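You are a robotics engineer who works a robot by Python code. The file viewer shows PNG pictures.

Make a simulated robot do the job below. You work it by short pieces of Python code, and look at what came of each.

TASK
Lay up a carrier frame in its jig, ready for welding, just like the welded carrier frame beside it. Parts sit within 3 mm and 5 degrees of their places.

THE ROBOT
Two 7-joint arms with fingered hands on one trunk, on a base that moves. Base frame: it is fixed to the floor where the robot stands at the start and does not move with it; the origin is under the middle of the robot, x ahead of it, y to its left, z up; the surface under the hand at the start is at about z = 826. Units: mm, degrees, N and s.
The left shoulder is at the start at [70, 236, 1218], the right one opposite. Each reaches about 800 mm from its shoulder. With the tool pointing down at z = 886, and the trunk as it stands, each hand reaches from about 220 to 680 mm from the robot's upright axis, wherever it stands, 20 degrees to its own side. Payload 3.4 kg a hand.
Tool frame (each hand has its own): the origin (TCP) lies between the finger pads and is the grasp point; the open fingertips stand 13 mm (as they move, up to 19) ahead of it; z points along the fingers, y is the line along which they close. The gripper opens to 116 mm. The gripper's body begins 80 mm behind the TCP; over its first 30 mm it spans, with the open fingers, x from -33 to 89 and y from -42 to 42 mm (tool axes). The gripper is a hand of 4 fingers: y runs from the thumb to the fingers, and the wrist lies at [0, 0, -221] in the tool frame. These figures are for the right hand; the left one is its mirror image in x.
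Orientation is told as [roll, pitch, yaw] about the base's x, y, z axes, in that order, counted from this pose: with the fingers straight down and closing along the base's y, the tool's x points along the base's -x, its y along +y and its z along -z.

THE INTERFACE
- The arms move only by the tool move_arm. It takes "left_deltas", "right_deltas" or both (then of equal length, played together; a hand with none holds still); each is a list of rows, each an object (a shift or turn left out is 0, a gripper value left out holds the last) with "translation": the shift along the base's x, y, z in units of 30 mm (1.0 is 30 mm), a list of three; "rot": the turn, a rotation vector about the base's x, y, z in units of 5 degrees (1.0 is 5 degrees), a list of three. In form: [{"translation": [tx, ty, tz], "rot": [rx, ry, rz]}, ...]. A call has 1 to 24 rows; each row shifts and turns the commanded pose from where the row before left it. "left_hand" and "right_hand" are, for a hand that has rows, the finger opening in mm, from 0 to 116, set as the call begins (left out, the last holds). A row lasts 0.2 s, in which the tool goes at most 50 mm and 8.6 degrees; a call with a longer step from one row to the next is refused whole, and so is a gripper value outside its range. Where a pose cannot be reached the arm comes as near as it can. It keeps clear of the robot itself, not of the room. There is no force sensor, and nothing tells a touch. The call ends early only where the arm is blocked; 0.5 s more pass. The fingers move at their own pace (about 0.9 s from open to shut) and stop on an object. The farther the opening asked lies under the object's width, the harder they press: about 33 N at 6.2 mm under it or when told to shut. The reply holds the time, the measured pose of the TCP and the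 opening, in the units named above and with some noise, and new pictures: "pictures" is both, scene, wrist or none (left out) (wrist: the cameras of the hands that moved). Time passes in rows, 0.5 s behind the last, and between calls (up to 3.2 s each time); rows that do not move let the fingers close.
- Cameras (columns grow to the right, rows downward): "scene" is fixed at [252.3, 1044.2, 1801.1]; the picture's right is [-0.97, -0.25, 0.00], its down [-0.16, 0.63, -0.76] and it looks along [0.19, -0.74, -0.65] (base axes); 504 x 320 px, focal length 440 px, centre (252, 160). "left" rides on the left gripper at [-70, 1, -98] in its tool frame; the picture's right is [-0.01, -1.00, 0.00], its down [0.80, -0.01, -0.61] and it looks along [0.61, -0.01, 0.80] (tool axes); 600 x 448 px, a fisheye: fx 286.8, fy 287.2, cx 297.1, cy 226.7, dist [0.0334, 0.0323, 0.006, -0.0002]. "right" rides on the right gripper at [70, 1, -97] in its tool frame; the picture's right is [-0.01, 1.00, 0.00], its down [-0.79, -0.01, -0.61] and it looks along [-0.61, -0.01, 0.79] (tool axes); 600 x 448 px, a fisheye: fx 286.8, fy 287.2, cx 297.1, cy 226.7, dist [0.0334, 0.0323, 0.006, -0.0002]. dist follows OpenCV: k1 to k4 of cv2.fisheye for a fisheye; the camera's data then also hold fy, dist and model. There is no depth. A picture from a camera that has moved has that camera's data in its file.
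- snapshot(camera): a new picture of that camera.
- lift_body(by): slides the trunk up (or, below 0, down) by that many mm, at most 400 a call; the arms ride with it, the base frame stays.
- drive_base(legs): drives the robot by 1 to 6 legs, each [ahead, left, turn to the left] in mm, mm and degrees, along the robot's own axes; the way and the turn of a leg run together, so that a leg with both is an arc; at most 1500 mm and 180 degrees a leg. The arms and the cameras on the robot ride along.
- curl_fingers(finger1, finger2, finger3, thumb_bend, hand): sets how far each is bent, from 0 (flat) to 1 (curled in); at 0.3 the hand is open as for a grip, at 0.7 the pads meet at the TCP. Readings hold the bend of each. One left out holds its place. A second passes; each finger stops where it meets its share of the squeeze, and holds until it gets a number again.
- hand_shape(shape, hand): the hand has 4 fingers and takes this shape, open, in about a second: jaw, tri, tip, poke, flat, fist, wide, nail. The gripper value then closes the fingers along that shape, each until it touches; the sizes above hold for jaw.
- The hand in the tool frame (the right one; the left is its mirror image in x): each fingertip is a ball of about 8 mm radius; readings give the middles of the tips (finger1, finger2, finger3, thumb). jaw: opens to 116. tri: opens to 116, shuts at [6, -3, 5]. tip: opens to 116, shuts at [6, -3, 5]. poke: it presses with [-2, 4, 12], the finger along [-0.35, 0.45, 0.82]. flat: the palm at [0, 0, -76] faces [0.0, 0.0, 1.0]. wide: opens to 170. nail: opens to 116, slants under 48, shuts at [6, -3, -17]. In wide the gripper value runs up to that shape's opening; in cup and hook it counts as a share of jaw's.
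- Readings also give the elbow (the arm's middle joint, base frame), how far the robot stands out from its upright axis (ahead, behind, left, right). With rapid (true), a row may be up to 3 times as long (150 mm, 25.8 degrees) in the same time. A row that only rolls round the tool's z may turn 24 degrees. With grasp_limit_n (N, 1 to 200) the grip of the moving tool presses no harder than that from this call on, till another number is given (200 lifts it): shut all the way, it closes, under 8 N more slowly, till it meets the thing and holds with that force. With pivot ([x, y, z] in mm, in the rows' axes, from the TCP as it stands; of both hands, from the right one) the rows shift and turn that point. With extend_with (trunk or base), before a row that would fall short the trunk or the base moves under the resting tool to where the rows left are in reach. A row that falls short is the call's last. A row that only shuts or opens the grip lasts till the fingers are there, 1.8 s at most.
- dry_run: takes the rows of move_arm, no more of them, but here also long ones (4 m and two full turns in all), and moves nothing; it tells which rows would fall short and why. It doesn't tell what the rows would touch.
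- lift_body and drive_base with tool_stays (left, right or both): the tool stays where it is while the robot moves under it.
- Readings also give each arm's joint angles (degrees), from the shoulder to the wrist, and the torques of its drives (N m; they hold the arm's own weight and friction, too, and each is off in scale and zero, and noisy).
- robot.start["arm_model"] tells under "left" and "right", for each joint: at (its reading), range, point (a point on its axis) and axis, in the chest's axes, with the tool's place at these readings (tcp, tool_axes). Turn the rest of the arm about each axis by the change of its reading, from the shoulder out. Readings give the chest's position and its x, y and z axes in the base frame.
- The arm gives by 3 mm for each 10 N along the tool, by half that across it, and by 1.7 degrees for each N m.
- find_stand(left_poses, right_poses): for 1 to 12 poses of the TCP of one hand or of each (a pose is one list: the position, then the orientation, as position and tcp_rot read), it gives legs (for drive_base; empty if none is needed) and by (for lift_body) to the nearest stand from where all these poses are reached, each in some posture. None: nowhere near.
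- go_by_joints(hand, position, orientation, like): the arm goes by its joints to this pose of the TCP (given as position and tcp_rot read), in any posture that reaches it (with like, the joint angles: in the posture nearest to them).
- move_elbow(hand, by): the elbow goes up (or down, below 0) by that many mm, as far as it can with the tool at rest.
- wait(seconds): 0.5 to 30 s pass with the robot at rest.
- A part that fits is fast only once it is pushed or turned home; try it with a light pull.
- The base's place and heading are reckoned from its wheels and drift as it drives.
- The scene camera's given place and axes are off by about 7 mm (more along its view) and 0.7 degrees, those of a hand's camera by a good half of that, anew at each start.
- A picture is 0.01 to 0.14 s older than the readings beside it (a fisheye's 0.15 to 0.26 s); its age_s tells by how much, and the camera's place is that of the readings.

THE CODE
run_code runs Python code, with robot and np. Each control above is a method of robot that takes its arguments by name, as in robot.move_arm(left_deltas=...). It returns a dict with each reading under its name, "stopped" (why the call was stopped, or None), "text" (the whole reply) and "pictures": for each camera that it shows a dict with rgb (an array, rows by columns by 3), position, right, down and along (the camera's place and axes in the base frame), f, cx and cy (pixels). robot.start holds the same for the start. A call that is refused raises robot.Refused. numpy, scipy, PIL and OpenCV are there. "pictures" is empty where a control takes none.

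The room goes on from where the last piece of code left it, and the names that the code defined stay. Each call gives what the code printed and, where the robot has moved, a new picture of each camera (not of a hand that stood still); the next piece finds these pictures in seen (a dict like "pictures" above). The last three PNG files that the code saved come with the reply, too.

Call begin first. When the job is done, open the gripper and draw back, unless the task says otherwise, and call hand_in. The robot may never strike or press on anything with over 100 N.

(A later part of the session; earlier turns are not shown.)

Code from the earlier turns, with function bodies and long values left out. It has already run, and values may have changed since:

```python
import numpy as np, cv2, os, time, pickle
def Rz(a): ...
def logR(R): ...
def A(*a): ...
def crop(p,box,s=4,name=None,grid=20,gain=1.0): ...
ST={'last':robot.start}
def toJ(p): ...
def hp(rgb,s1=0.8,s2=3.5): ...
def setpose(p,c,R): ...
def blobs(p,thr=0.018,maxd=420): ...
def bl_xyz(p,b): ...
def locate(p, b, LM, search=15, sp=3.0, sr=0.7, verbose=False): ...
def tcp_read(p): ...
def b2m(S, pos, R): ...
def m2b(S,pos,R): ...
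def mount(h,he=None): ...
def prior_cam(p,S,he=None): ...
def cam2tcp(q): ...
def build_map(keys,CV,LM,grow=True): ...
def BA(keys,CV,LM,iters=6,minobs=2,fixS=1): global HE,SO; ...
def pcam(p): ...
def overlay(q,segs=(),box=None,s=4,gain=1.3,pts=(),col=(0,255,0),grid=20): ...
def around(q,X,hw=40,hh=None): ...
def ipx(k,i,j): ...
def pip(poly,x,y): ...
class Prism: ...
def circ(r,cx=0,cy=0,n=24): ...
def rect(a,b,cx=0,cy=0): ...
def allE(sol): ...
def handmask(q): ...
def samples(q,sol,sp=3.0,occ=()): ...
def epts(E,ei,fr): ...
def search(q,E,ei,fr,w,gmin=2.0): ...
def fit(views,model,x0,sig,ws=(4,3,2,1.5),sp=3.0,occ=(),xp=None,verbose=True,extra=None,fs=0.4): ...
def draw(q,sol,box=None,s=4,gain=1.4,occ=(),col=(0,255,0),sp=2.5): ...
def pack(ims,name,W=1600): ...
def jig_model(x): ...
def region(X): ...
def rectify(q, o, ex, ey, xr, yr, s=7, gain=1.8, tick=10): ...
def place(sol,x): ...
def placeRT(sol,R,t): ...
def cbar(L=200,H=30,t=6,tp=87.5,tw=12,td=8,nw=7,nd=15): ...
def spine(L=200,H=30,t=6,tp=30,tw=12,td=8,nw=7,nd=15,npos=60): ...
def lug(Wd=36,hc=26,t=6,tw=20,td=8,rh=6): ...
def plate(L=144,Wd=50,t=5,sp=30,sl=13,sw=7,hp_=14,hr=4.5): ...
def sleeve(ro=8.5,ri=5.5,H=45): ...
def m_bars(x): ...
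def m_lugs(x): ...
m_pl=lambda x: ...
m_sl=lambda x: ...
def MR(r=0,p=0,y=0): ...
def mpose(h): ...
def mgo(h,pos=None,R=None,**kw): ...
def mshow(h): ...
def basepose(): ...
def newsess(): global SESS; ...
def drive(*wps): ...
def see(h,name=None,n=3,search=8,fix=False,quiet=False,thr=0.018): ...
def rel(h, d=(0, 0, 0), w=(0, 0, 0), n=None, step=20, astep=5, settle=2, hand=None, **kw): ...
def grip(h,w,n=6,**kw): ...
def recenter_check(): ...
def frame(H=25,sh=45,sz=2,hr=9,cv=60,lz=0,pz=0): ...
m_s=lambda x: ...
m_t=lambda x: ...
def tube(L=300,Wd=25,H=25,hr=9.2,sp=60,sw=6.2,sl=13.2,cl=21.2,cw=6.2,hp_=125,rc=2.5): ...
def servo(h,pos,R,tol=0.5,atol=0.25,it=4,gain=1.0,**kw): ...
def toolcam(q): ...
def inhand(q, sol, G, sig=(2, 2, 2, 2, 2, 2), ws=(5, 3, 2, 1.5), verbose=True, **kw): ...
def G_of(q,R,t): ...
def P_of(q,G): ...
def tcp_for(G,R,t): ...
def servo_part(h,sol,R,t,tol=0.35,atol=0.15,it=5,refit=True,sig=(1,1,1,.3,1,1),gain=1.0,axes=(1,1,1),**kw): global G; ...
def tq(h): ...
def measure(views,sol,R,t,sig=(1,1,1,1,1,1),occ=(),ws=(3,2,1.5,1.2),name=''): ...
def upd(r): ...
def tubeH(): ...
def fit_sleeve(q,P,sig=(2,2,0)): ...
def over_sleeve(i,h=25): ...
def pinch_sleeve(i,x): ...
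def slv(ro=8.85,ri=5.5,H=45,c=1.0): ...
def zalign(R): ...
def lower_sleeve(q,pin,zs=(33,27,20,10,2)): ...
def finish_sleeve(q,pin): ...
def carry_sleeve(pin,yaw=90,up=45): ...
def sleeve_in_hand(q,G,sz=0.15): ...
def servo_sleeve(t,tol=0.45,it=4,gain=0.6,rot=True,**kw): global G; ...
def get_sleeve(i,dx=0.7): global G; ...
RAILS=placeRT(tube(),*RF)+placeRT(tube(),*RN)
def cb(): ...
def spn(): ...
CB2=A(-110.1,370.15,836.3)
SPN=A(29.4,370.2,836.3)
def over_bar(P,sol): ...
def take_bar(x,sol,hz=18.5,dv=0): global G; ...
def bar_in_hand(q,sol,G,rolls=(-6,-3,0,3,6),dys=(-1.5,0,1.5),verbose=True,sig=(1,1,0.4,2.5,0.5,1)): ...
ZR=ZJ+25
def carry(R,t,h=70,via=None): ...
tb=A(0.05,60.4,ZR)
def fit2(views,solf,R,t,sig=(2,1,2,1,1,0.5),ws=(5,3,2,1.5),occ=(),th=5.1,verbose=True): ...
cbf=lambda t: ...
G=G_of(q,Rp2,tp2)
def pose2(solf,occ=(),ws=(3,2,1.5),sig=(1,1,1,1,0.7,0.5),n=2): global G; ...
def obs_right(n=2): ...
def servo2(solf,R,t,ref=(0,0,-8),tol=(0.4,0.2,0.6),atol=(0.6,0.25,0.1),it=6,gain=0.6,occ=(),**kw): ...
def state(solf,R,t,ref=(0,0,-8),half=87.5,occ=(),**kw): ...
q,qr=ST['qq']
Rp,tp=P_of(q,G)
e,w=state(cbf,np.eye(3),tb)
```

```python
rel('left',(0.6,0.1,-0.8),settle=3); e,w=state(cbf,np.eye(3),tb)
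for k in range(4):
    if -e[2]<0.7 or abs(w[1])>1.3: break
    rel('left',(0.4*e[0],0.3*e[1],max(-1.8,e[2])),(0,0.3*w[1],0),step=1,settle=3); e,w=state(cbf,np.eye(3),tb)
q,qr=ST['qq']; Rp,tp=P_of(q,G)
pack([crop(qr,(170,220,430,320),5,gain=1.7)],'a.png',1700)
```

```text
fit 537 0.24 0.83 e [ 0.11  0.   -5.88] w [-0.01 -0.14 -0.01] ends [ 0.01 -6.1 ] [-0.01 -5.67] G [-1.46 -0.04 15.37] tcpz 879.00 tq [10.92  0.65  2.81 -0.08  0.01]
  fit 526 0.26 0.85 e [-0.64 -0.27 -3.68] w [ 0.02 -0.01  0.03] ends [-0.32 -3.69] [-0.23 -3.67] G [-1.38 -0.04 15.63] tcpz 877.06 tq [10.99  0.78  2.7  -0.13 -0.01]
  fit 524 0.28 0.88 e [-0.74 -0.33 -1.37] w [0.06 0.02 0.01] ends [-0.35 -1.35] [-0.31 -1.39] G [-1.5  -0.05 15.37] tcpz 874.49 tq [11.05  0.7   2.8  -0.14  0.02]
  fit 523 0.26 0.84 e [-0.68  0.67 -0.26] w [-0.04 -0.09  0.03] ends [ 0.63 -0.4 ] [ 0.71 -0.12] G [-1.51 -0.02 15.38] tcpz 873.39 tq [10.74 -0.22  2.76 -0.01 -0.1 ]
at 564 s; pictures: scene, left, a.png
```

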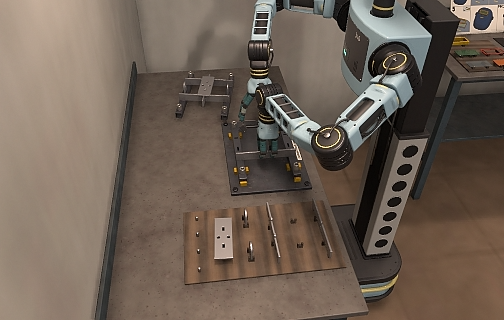

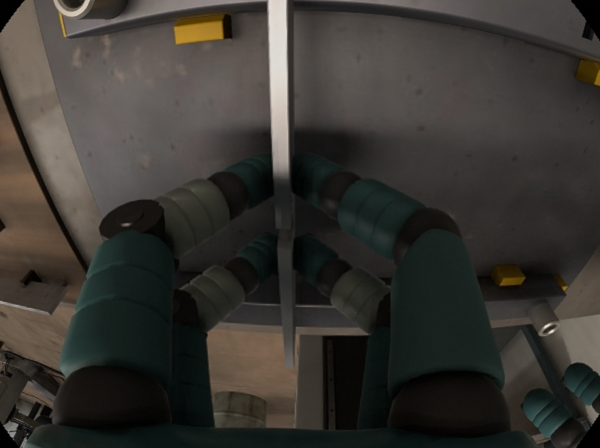

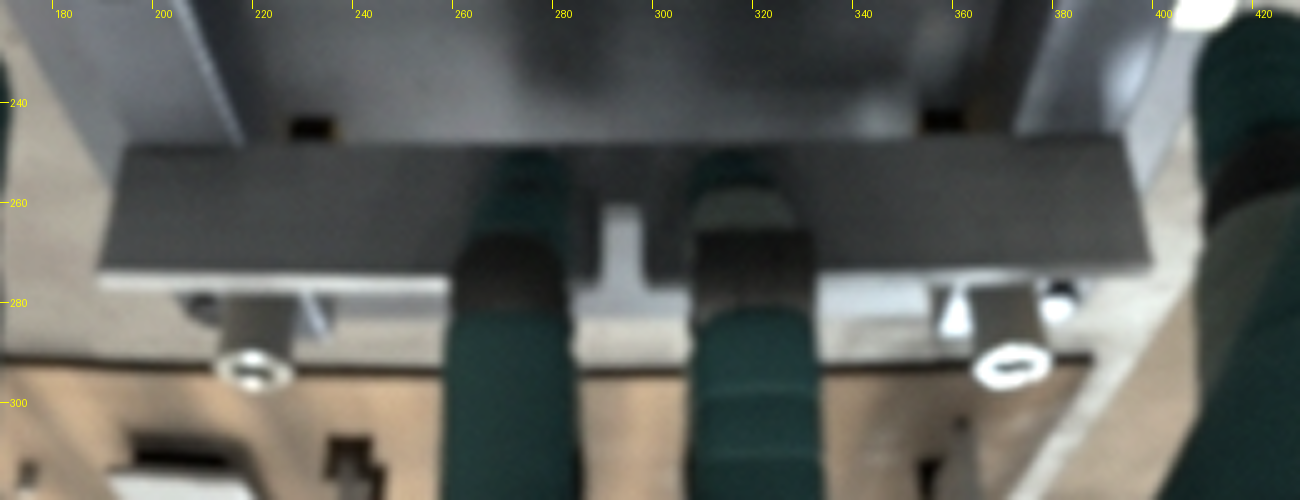

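```python
rel('left',(-0.3,0.3,-0.3),settle=3); e,w=state(cbf,np.eye(3),tb)
grip('left',30,n=5); rel('left',(0,0,55),step=10,settle=3)
q=see('left'); qr=see('right')
B1=fit2([q,qr],cbf,np.eye(3),tb,th=4.7,occ=RAILS,ws=(4,3,2,1.5)); print('off',B1[1]-A(0,60,ZR))
BAR1=placeRT(cb(),*B1)
pack([draw(q,BAR1,box=(240,0,340,400),s=2,gain=1.7,occ=RAILS),draw(qr,BAR1,box=(170,220,430,320),s=5,gain=1.7,occ=RAILS)],'a.png',1700)
```

```text
fit 523 0.27 0.83 e [-0.66  0.72 -0.38] w [-0.08 -0.14  0.01] ends [ 0.71 -0.6 ] [ 0.74 -0.16] G [-1.48 -0.01 15.31] tcpz 873.43 tq [10.43 -0.02  2.89  0.02 -0.15]
  grip left 30.1 [[-19.3, 22.8, 3.9], [19.2, 22.9, 5.5], [18.4, -22.8, 5.9], [-18.2, -23.0, 5.4]]
  see left None m 87/157 rms 0.14 tcp [ -2.24  57.45 928.17] [ 2.3  -0.52 -0.39] d [ 0.3  0.4 -1.2] sd [0.19 0.11 0.08]
  see right None m 66/164 rms 0.22 tcp [  0.1  -84.63 930.79] [  0.15 -15.32  89.99] d [ 1.  -1.2 -1.2] sd [0.14 0.17 0.19]
  fit2 n=496 med=0.21 in=0.86 [  0.28  61.78 857.03] dw [ 3.21  0.18 -0.06] t 4.74 sd [0.14 0.05 0.11 0.11 0.14 0.03]
off [ 0.28  1.78 -0.74]
at 569 s; pictures: scene, left, a.png
```

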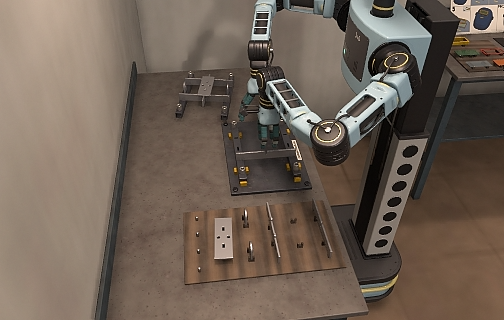

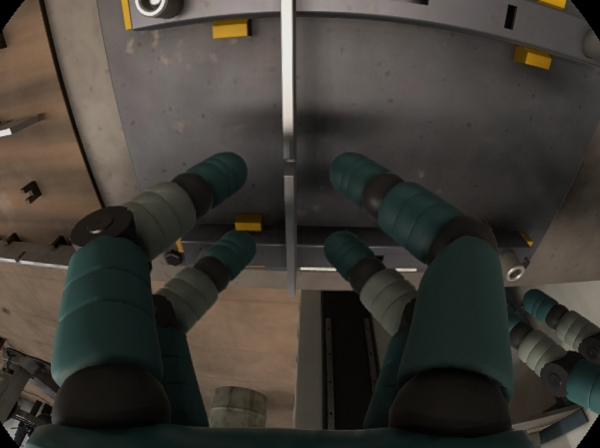

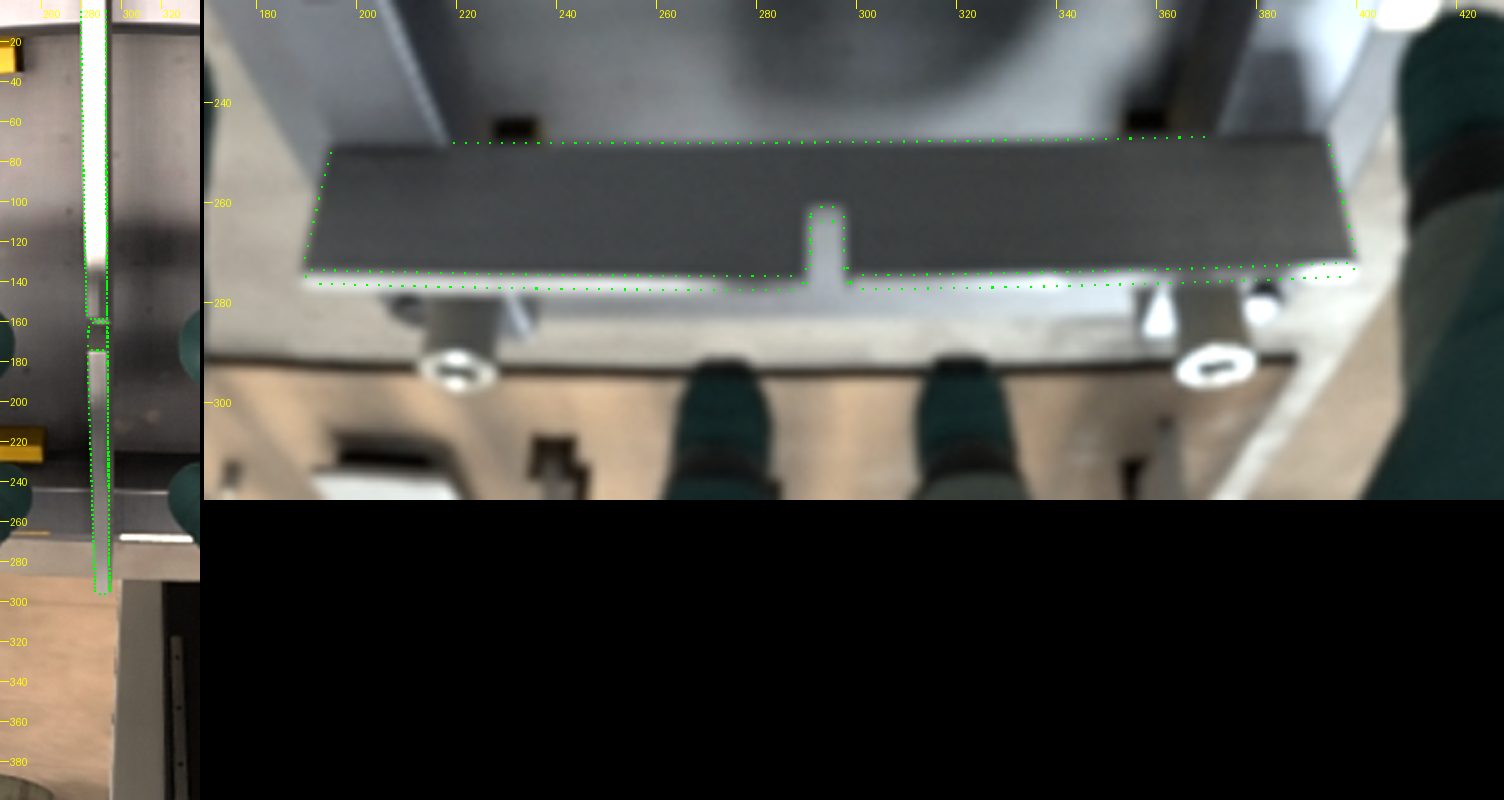

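```python
def cb(): return cbar(t=4.75,nw=6.2)
def spn(): return spine(t=4.75,nw=6.2)
mgo('right',(0,-205,935),MR(0,-15,90),step=25)
mgo('left',(0,100,975),MR(0,0,0),step=20); mgo('left',(-40,280,975),MR(0,0,90),hand=36)
def over_bar(P,sol):
    mgo('left',P+A(0,0,125),MR(0,0,90),hand=36,step=35); mgo('left',P+A(0,0,58),MR(0,0,90),step=15,settle=3)
    q=see('left'); x=fit([q],lambda x: place(sol,x),np.r_[P,90],[2,2,0,0.7],ws=(8,6,4,2.5,1.5))
    return q,x
def take_bar(x,sol,hz=18.5,dv=0):
    global G
    q=see('left',n=2,quiet=True); x=fit([q],lambda x: place(sol,x),x,[2,2,0,0.7],ws=(6,4,2.5,1.5),verbose=False)
    e=x[:3]+A(0,dv,hz)-q['T']; rel('left',e,logR(MR(0,0,x[3])@q['TR'].T),step=8,settle=3)
    for k in range(4):
        q=see('left',n=2,quiet=True); x=fit([q],lambda x: place(sol,x),x,[2,2,0,0.7],ws=(8,6,4,2.5,1.5),verbose=False); e=x[:3]+A(0,dv,hz)-q['T']; w=logR(MR(0,0,x[3])@q['TR'].T)
        print('  m',q['nm'],ST['fit'],x,'err',e,w)
        if abs(e[0])<0.6 and abs(e).max()<1.3 and abs(w).max()<0.45: break
        if k<3: rel('left',e*0.6,w*0.6,settle=3)
    assert abs(e).max()<2 and ST['fit'][0]>60
    G=G_of(q,Rz(x[3]),x[:3]); print('  G',G[1]); grip('left',0,n=8,grasp_limit_n=200)
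    rel('left',(0,0,25),step=4,settle=2); q2=see('left',quiet=True,n=2); G=bar_in_hand(q2,sol,G,sig=(1,1,0.05,2.5,0.1,1))
    pack([draw(toolcam(k),placeRT(sol,*G),box=(240,0,340,400),s=3) for k in (q,q2)],'c.png')
    return q2
q,x=over_bar(CB2,cb()); mshow('left'); assert ST['fit'][0]>100 and abs(x[:2]-CB2[:2]).max()<4
q=take_bar(x,cb(),hz=16.5)
```

```text
NOT located 14 7
fit n=218 med=0.18 in=0.99 x [-110.39  370.8   836.3    89.88] sd [0.02 0.13 0.   0.03]
left t 578.1 map [-111.9  369.7  894.1] [ 0.1 -0.2 90.4] w 36.1 q [50.1, 106.5, -78.3, 129.9, -99.7, 62.7, 27.5]
  NOT located 7 3
  m 0 (373, 0.3709512473432636, 0.7694369973190348) [-108.21  370.28  836.3    89.8 ] err [0.01 0.62 0.79] [ 0.    0.02 -0.06]
  G [-0.63 -0.   15.71]
  grip left 2.2 [[-18.8, 9.0, 2.5], [18.8, 8.5, 4.9], [19.0, -4.8, 4.7], [-19.0, -5.1, 2.9]]
  NOT located 6 4
   [293.     0.32   0.73] [ 0.05  1.32 15.64] rot [ 1.05 -0.01 -1.25] [0.05 0.1 ]
   [225.     0.3    0.75] [ 0.14  2.7  15.7 ] rot [-1.6   0.01 -1.24] [0.27 0.52]
   [203.     0.28   0.8 ] [-0.81 -0.96 15.63] rot [-6.89  0.06 -1.36] [0.04 0.09]
   [197.     0.57   0.58] [ 0.11 -0.05 15.69] rot [ 1.97 -0.01 -0.42] [0.15 0.29]
at 585 s; pictures: scene, right, left, c.png
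```

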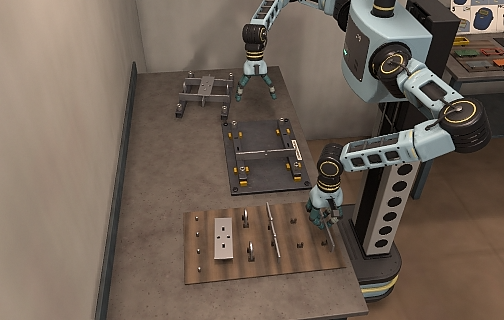

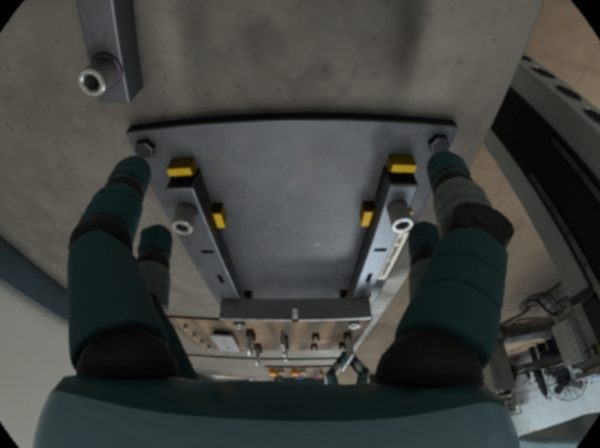

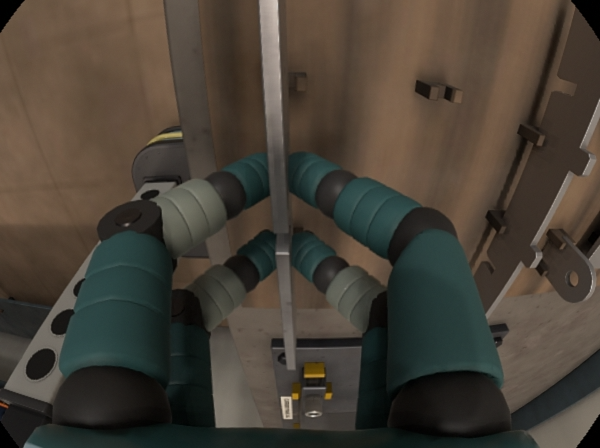

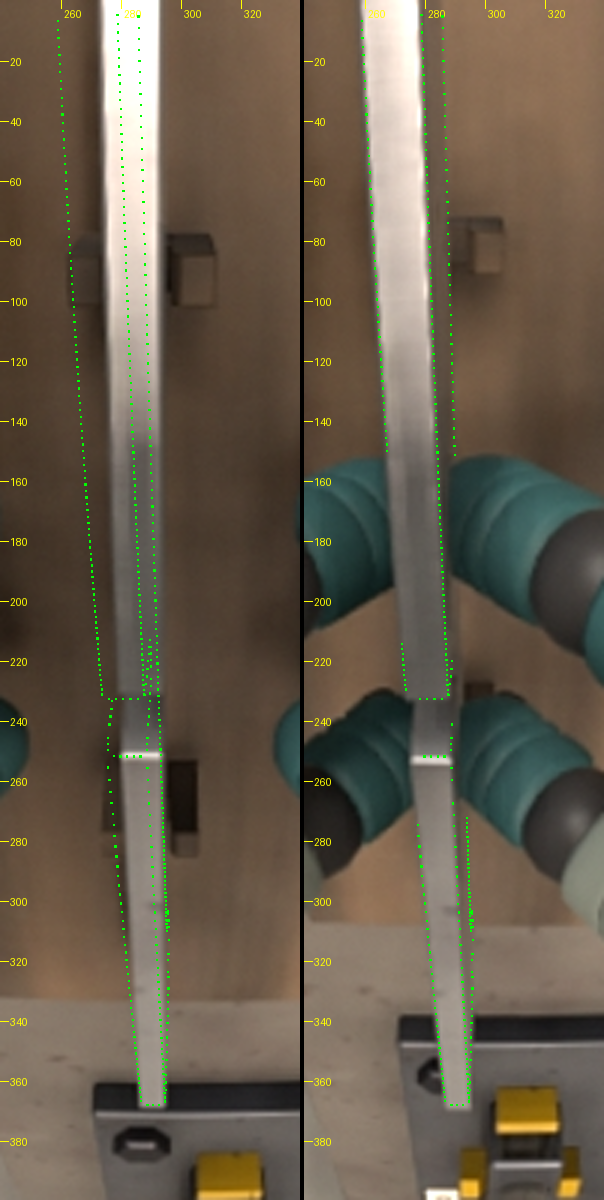

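```python
tb=A(0.05,-59.6,ZR)
carry(np.eye(3),A(0,80,ZR+14)); Tt,Rt=carry(np.eye(3),tb+A(0,0,14))
mgo('left',Tt+A(0,0,3),Rt,step=15,settle=3)
q=see('left'); G=bar_in_hand(q,cb(),G,rolls=(-2,0,2),dys=(-1,0,1),sig=(1,1,0.05,2.5,0.1,1))
OCC=BAR1
q,qr,Rp,tp=pose2(cbf,ws=(4,3,2,1.5),sig=(2,1,2,1,1,.5)); print(ST['fit'],tp,logR(Rp),G[1],qr['nm'])
pack([draw(q,placeRT(cb(),Rp,tp)+RAILS,box=(240,0,340,400),s=3,gain=1.7),draw(qr,placeRT(cb(),Rp,tp)+RAILS,box=(170,220,430,320),s=5,gain=1.7)],'a.png',1700)
```

```text
see left None m 82/147 rms 0.17 tcp [  1.56 -60.4  888.6 ] [ 1.04  0.24 -1.1 ] d [ 0.4  0.3 -0.8] sd [0.12 0.08 0.06]
   [339.     0.3    0.84] [ 0.01  1.18 15.63] rot [ 0.77  0.04 -1.06] [0.04 0.08]
   [339.     0.3    0.84] [ 0.01  1.18 15.63] rot [ 0.76  0.04 -1.06] [0.04 0.08]
   [340.     0.3    0.83] [ 0.02  1.18 15.65] rot [ 0.76  0.04 -1.06] [0.04 0.08]
   [339.     0.3    0.83] [ 0.02  1.18 15.65] rot [ 0.75  0.03 -1.06] [0.04 0.08]
(539, 0.3305850529037202, 0.8126159554730983) [  2.55 -59.05 874.45] [ 0.32  0.56 -0.01] [-1.04  1.1  14.14] 72
at 596 s; pictures: scene, left, a.png
```

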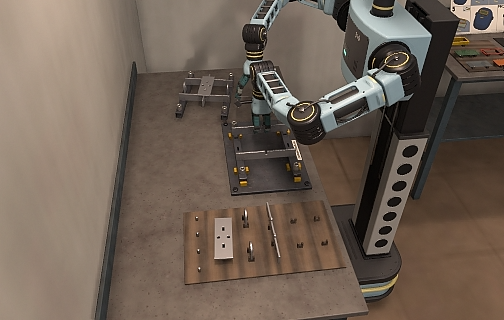

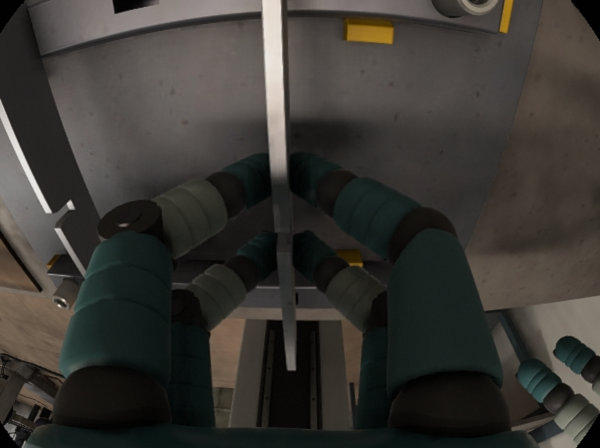

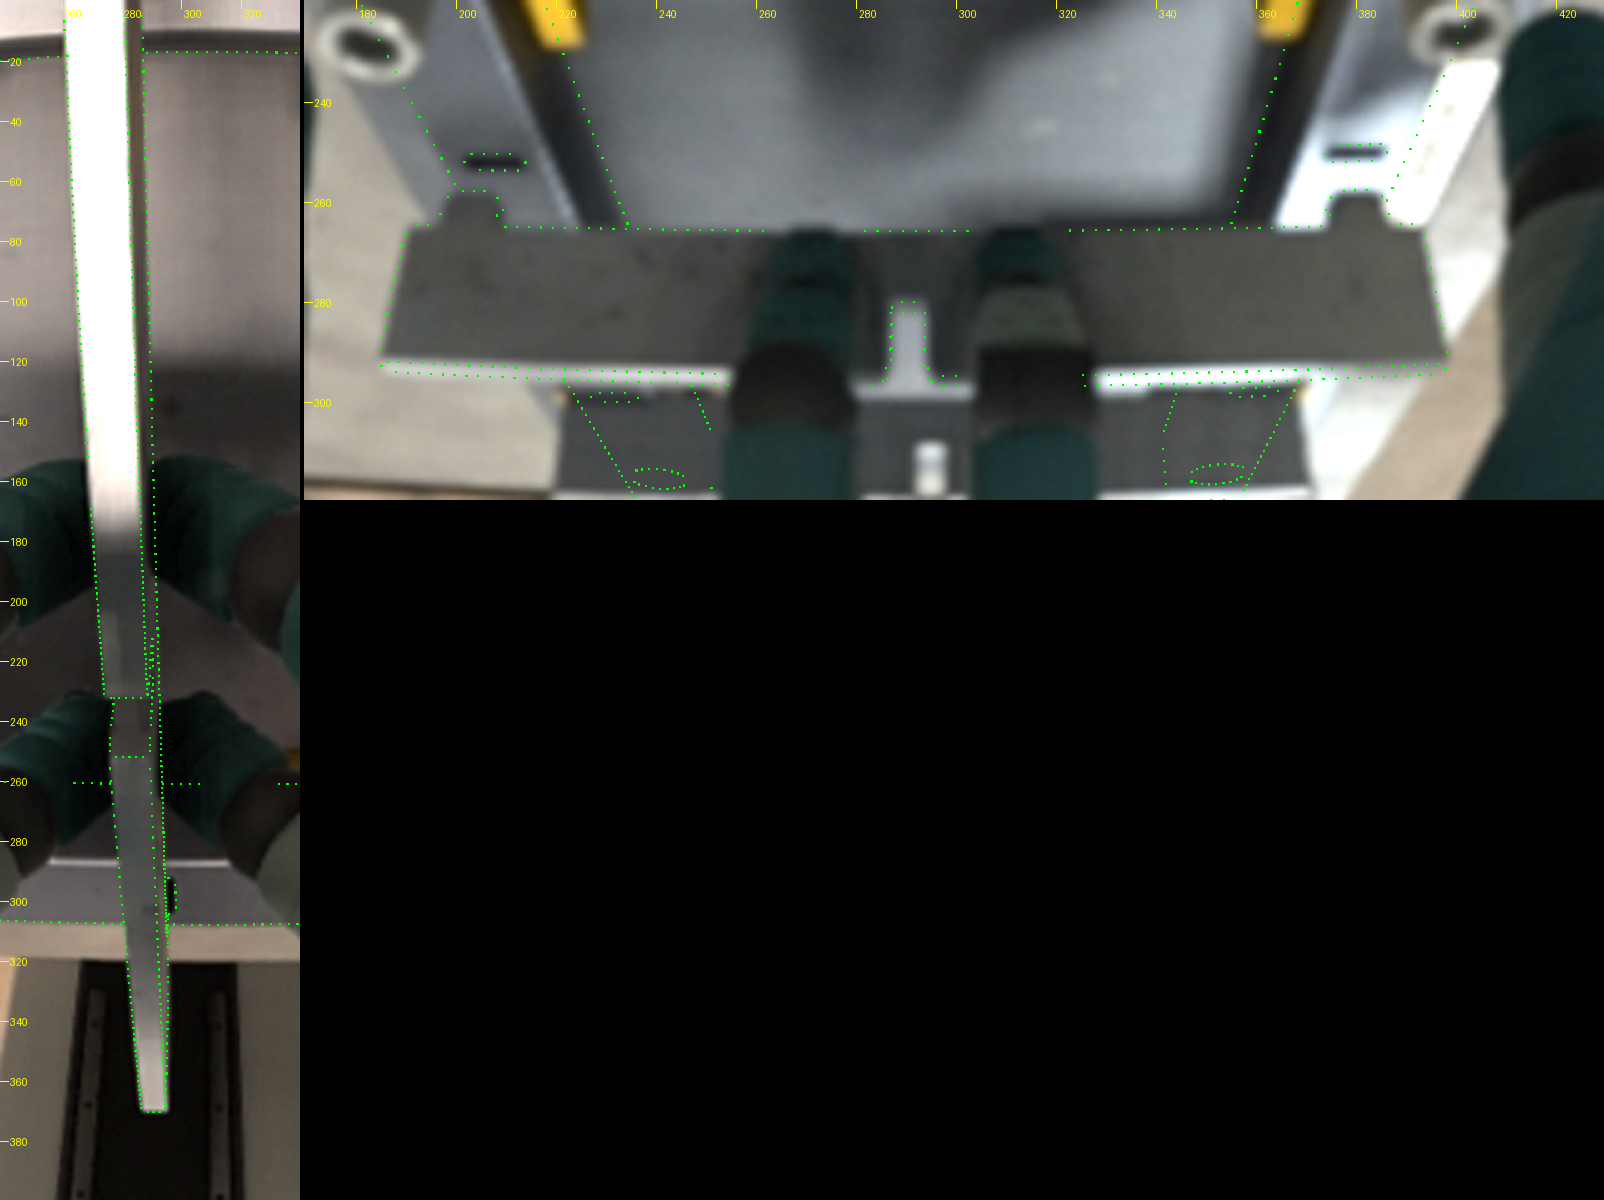

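```python
tb=A(0.05,-59.75,ZR)
def hover(solf,R,t,h,ax=1,half=87.5,tol=0.35,tol2=0.6,it=12,**kw):
    for k in range(it):
        e,w=state(solf,R,t,half=half,**kw); dz=e[2]+h; pe=w[1] if ax==1 else w[0]
        if abs(e[ax])+abs(np.radians(w[2]))*half<tol+0.1 and abs(e[1-ax])<tol2 and abs(dz)<0.8 and abs(pe)<0.3: return e,w,True
        d=A(e[0],e[1],dz); d=d*np.where(abs(d)>1.5,0.8,0.4); w2=w*np.where(abs(w)>0.45,0.8,0.5)*(abs(w)>A(0.2,0.2,0.12))
        if abs(w[1-ax])<0.7: w2[1-ax]=0
        rel('left',d,w2,settle=3)
    return e,w,False
e,w,ok=hover(cbf,np.eye(3),tb,9.6); print(ok)
```

```text
fit 544 0.33 0.80 e [ -2.44  -0.73 -16.72] w [-0.34 -0.53  0.03] ends [ -0.77 -17.54] [ -0.69 -15.9 ] G [-1.05  1.11 14.11] tcpz 888.59 tq [11.88 -0.89  2.86 -0.06 -0.08]
  fit 549 0.34 0.80 e [ -0.74  -0.3  -11.92] w [-0.27 -0.14  0.  ] ends [ -0.31 -12.13] [ -0.3  -11.71] G [-1.16  1.09 13.97] tcpz 883.63 tq [11.74 -1.44  2.64 -0.05 -0.03]
  fit 550 0.33 0.81 e [-0.8  -0.53 -9.4 ] w [-0.29 -0.1   0.01] ends [-0.55 -9.54] [-0.51 -9.25] G [-0.99  1.1  14.24] tcpz 881.38 tq [11.96 -1.36  2.71 -0.03 -0.02]
  fit 534 0.31 0.82 e [ 0.18  0.14 -9.24] w [-0.23 -0.14  0.14] ends [-0.07 -9.46] [ 0.34 -9.03] G [-0.98  1.09 14.05] tcpz 881.05 tq [12.01 -1.69  2.64 -0.05 -0.01]
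True
at 599 s; pictures: scene, left
```

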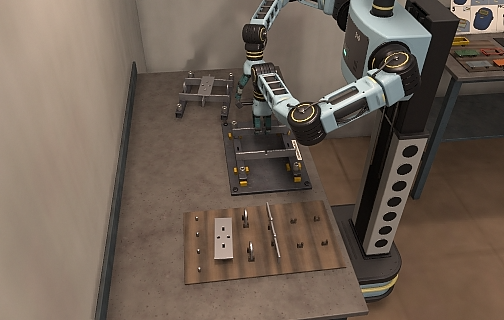

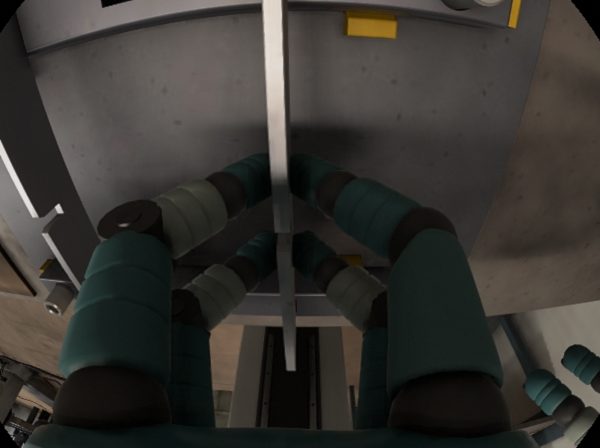

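```python
def descend(solf,R,t,e,w,ax=1,half=87.5,stepz=1.8,it=10,end=0.6,**kw):
    cmd=e[2]
    for k in range(it):
        pe=w[1] if ax==1 else w[0]
        if -e[2]<end: return e,w,True
        if abs(pe)>1.0 or cmd-e[2]>2.2: print('  stalled'); return e,w,False
        dz=max(-stepz,e[2]); cmd-=dz; d=A(0.35*e[0],0.35*e[1],dz)
        if abs(e[ax])<0.3: d[ax]=0
        rel('left',d,step=1,settle=3); e,w=state(solf,R,t,half=half,**kw)
    return e,w,False
e,w,ok=descend(cbf,np.eye(3),tb,e,w); print(ok)
q,qr=ST['qq']; pack([crop(qr,(170,220,430,320),5,gain=1.7)],'a.png',1700)
```

```text
fit 541 0.29 0.80 e [ 1.07 -0.23 -7.87] w [-0.18 -0.21  0.24] ends [-0.6 -8.2] [ 0.14 -7.54] G [-0.87  1.08 14.09] tcpz 879.71 tq [11.87 -1.54  2.76 -0.04 -0.02]
  fit 542 0.30 0.80 e [-0.68  0.45 -6.28] w [-0.5  -0.35  0.14] ends [ 0.23 -6.81] [ 0.66 -5.75] G [-0.91  1.07 14.22] tcpz 878.25 tq [11.97 -1.91  2.8  -0.07 -0.09]
  fit 539 0.30 0.81 e [-0.68  0.27 -5.01] w [-0.52 -0.38  0.25] ends [-0.1 -5.6] [ 0.65 -4.42] G [-0.89  1.06 14.27] tcpz 877.03 tq [12.18 -1.38  2.4  -0.23 -0.06]
  fit 552 0.30 0.83 e [-0.74  0.53 -2.84] w [-0.74 -0.23  0.03] ends [ 0.49 -3.19] [ 0.57 -2.5 ] G [-0.92  1.13 14.27] tcpz 874.86 tq [11.98 -1.97  2.9  -0.07 -0.27]
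  fit 542 0.31 0.80 e [-0.7   0.29 -0.82] w [-0.64 -0.31  0.19] ends [ 0.01 -1.3 ] [ 0.58 -0.35] G [-0.87  1.09 14.34] tcpz 872.91 tq [12.12 -1.27  2.56 -0.18 -0.1 ]
  fit 542 0.31 0.82 e [-0.7   0.18 -0.15] w [-0.55 -0.17  0.25] ends [-0.21 -0.41] [0.56 0.1 ] G [-0.86  1.06 14.28] tcpz 872.18 tq [11.86 -0.95  2.36 -0.22 -0.01]
True
at 605 s; pictures: scene, left, a.png
```

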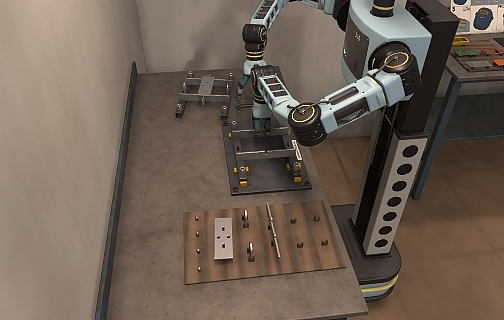

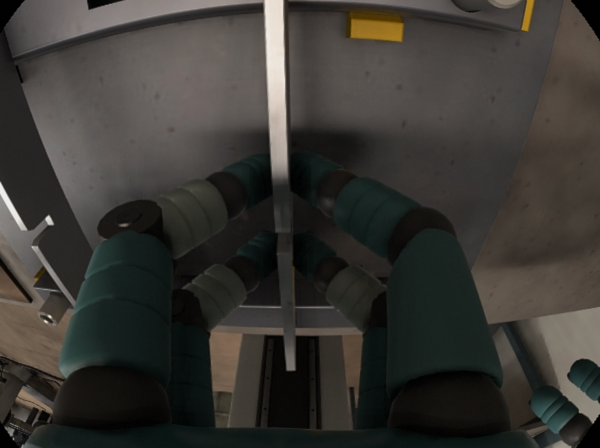

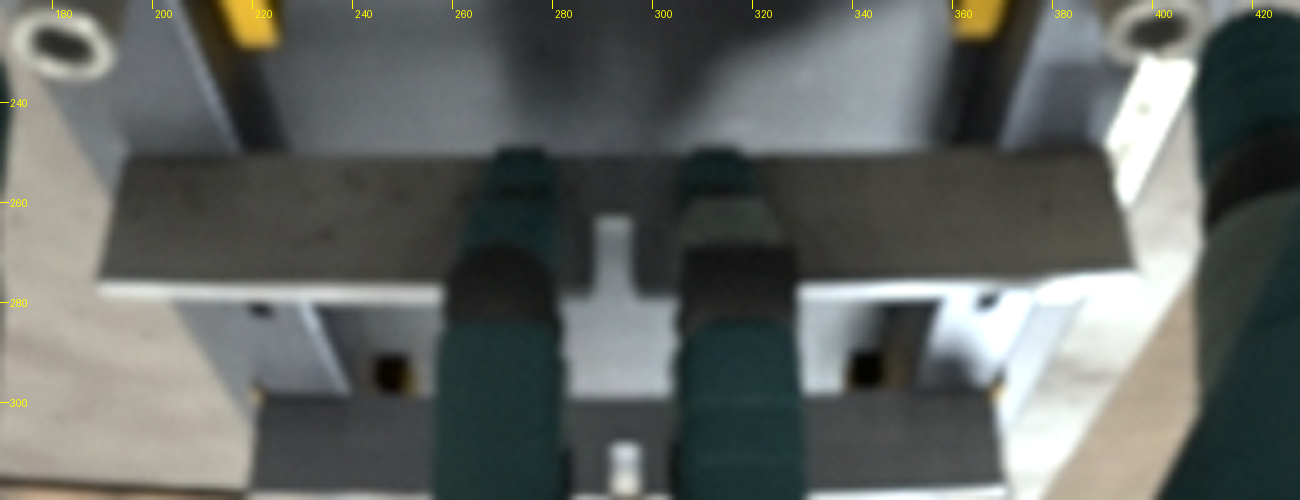

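```python
grip('left',30,n=5); rel('left',(0,0,70),step=10,settle=2,hand=30)
mgo('right',(0,-330,990),MR(0,-10,90))
V=[]
for i,(P,O) in enumerate([((20,0,960),(0,-10,0)),((0,-30,950),(0,0,90)),((0,100,950),(0,0,90))]):
    mgo('left',P,MR(*O),settle=3,hand=100); V.append(see('left','x%d'%i))
B1=fit2(V,cbf,np.eye(3),A(0.3,60,ZR),th=4.7,occ=RAILS+place(cb(),[0,-60,ZR,0]),ws=(3,2,1.5,1.2)); BAR1=placeRT(cb(),*B1)
B2=fit2(V,cbf,np.eye(3),A(0.5,-60,ZR),th=4.7,occ=RAILS+BAR1,ws=(3,2,1.5,1.2)); BAR2=placeRT(cb(),*B2)
print(B1[1]-A(0,60,ZR),B2[1]-A(0,-60,ZR))
pack([draw(k,BAR1+BAR2,s=3,gain=1.5,occ=RAILS) for k in V],'a.png',1900)
```

```text
grip left 30.8 [[-19.4, 22.6, 5.3], [19.8, 23.7, 5.3], [19.6, -22.6, 3.8], [-18.0, -23.3, 4.7]]
  see left x0 m 92/251 rms 0.14 tcp [ 22.89  -0.98 959.53] [  0.06 -10.05  -0.25] d [0.8 0.7 0.5] sd [0.21 0.11 0.06]
  see left x1 m 142/260 rms 0.17 tcp [  0.64 -30.16 948.87] [-0.26 -0.03 90.29] d [-0.1 -0.3 -0.8] sd [0.11 0.13 0.12]
  see left x2 m 121/240 rms 0.17 tcp [ -1.37 102.29 948.01] [-0.3   0.2  90.21] d [ 0.9  0.6 -0.6] sd [0.12 0.14 0.13]
  fit2 n=569 med=0.17 in=0.99 [  0.31  59.91 857.39] dw [-0.17  0.12  0.04] t 4.99 sd [0.08 0.05 0.05 0.11 0.05 0.02]
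  fit2 n=666 med=0.18 in=0.98 [  0.56 -60.   857.41] dw [-0.32  0.19 -0.24] t 5.01 sd [0.08 0.08 0.08 0.15 0.08 0.05]
[ 0.31 -0.09 -0.39] [ 0.56  0.   -0.36]
at 617 s; pictures: scene, right, left
```

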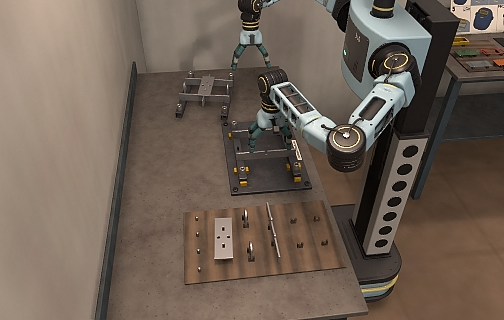

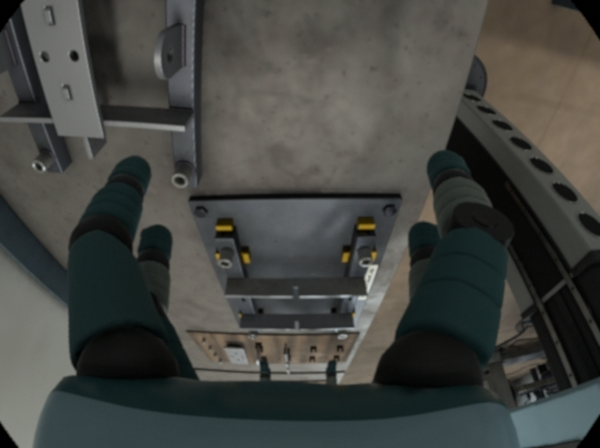

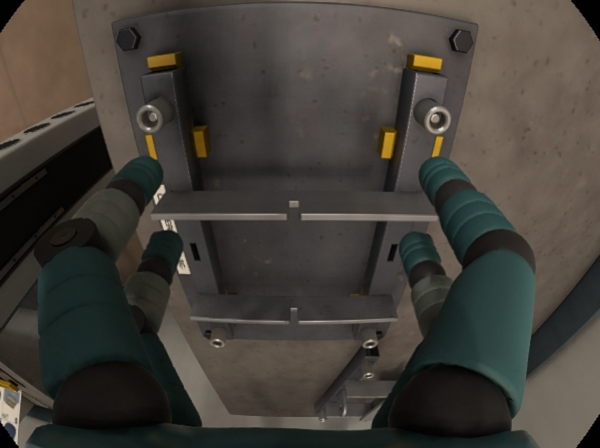

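```python
mgo('left',(20,250,975),MR(0,0,90),hand=36)
mgo('right',(60,-230,1000),MR(0,-5,120)); mgo('right',(115,-105,950),MR(0,-12,140),step=25)
q,x=over_bar(SPN,spn()); mshow('left'); assert ST['fit'][0]>100 and abs(x[:2]-SPN[:2]).max()<4
q=take_bar(x,spn(),hz=21)
```

```text
see left None m 13/15 rms 0.09 tcp [ 30.52 369.1  891.68] [-0.15 -0.05 90.11] d [ 0.2 -0.2  0.2] sd [0.58 0.48 0.61]
fit n=349 med=0.63 in=0.59 x [ 30.12 369.21 836.3   89.93] sd [0.03 0.1  0.   0.04]
left t 627.0 map [ 30.4 369.4 891.9] [-0.1  0.  90.1] w 35.3 q [52.7, 78.4, -66.6, 101.4, -99.9, 78.2, 22.8]
  NOT located 7 4
  m 0 (260, 0.382054048107065, 0.8153846153846154) [ 28.97 369.88 836.3   89.93] err [ 0.92 -0.83 -0.96] [ 0.    0.1  -0.13]
  NOT located 9 5
  m 0 (364, 0.5080760588842719, 0.6346153846153846) [ 30.02 369.55 836.3   89.71] err [ 0.01  0.23 -1.29] [-0.02 -0.01  0.12]
  G [-0.22 -0.01 22.29]
  grip left 0.7 [[-18.9, 7.8, 4.1], [19.4, 7.8, 3.9], [19.3, -7.2, 3.2], [-18.9, -6.0, 3.9]]
  NOT located 7 6
   [269.     0.38   0.75] [ 0.1   0.34 22.29] rot [ 0.01  0.03 -1.02] [0.06 0.11]
   [265.     0.37   0.74] [ 0.13  0.39 22.29] rot [-0.1   0.05 -0.99] [0.07 0.13]
   [271.     0.38   0.69] [ 0.11  0.32 22.3 ] rot [-0.04  0.03 -0.96] [0.14 0.26]
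   [236.     0.42   0.69] [ 0.19  3.1  22.22] rot [-6.04  0.05 -0.71] [0.06 0.11]
at 635 s; pictures: scene, right, left, c.png
```

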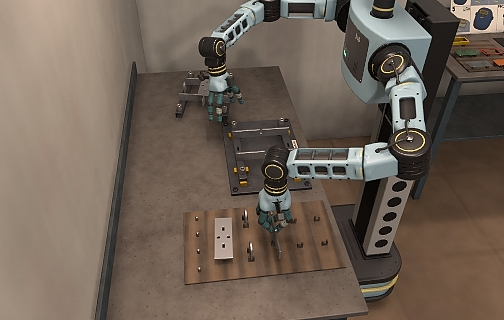

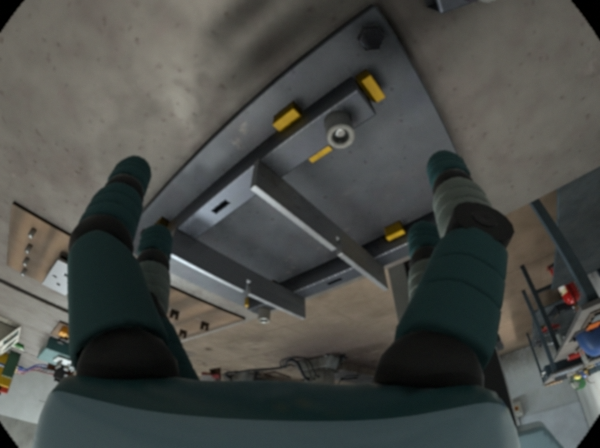

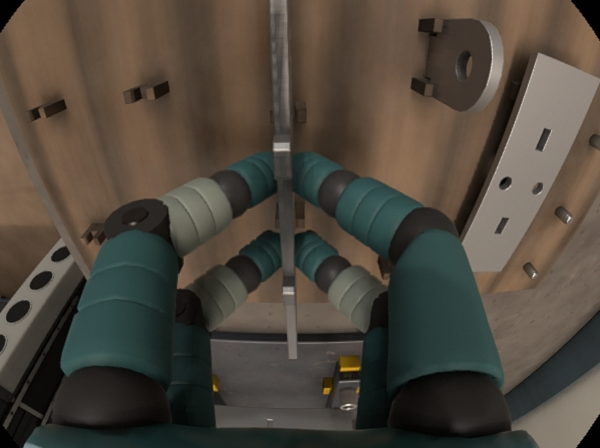

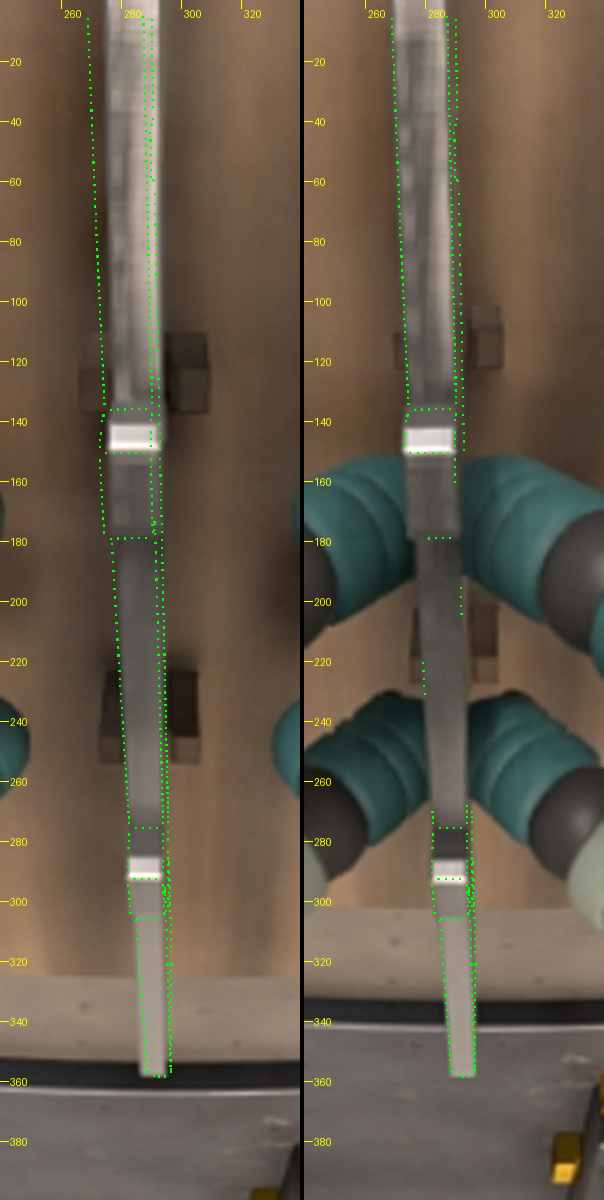

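```python
ts=A(0.43,-0.05,ZR); R90=Rz(90); spf=lambda t: spine(t=t,nw=6.2)
Tt,Rt=carry(R90,ts+A(0,0,38),h=45)
mgo('left',Tt+A(0,0,2),Rt,step=12,settle=3)
OCC=BAR1+BAR2+RAILS
q=see('left'); G=bar_in_hand(q,spn(),G,rolls=(-2,0,2),dys=(-1,0,1),sig=(1,1,0.05,2.5,0.1,1))
q,qr,Rp,tp=pose2(spf,occ=OCC,ws=(4,3,2,1.5),sig=(1,2,2,1,1,.5)); print(ST['fit'],tp,logR(Rp@R90.T),G[1],q['nm'],qr['nm'])
pack([draw(q,placeRT(spn(),Rp,tp)+BAR1+BAR2,box=(240,0,340,400),s=3,gain=1.7),draw(qr,placeRT(spn(),Rp,tp)+BAR1+BAR2,box=(170,160,430,380),s=5,gain=1.7)],'a.png',1700)
```

```text
see left None m 108/202 rms 0.19 tcp [  0.54   1.27 920.83] [ 0.1  -0.19 89.12] d [ 0.2 -0.  -1.1] sd [0.1  0.11 0.11]
   [260.     0.37   0.81] [-0.15  0.79 22.29] rot [-1.42  0.04 -0.54] [0.08 0.16]
   [256.     0.39   0.64] [-0.15 -0.   22.28] rot [-0.09  0.05 -0.4 ] [0.15 0.28]
   [256.     0.39   0.64] [-0.16  0.04 22.29] rot [-0.16  0.03 -0.4 ] [0.14 0.27]
   [256.     0.42   0.62] [-0.17  0.07 22.28] rot [-0.23  0.02 -0.4 ] [0.14 0.27]
(416, 0.3381387400466623, 0.7980769230769231) [  0.21   1.81 899.15] [ 0.21  0.93 -0.55] [-0.42  0.26 21.74] 107 130
at 643 s; pictures: scene, left, a.png
```

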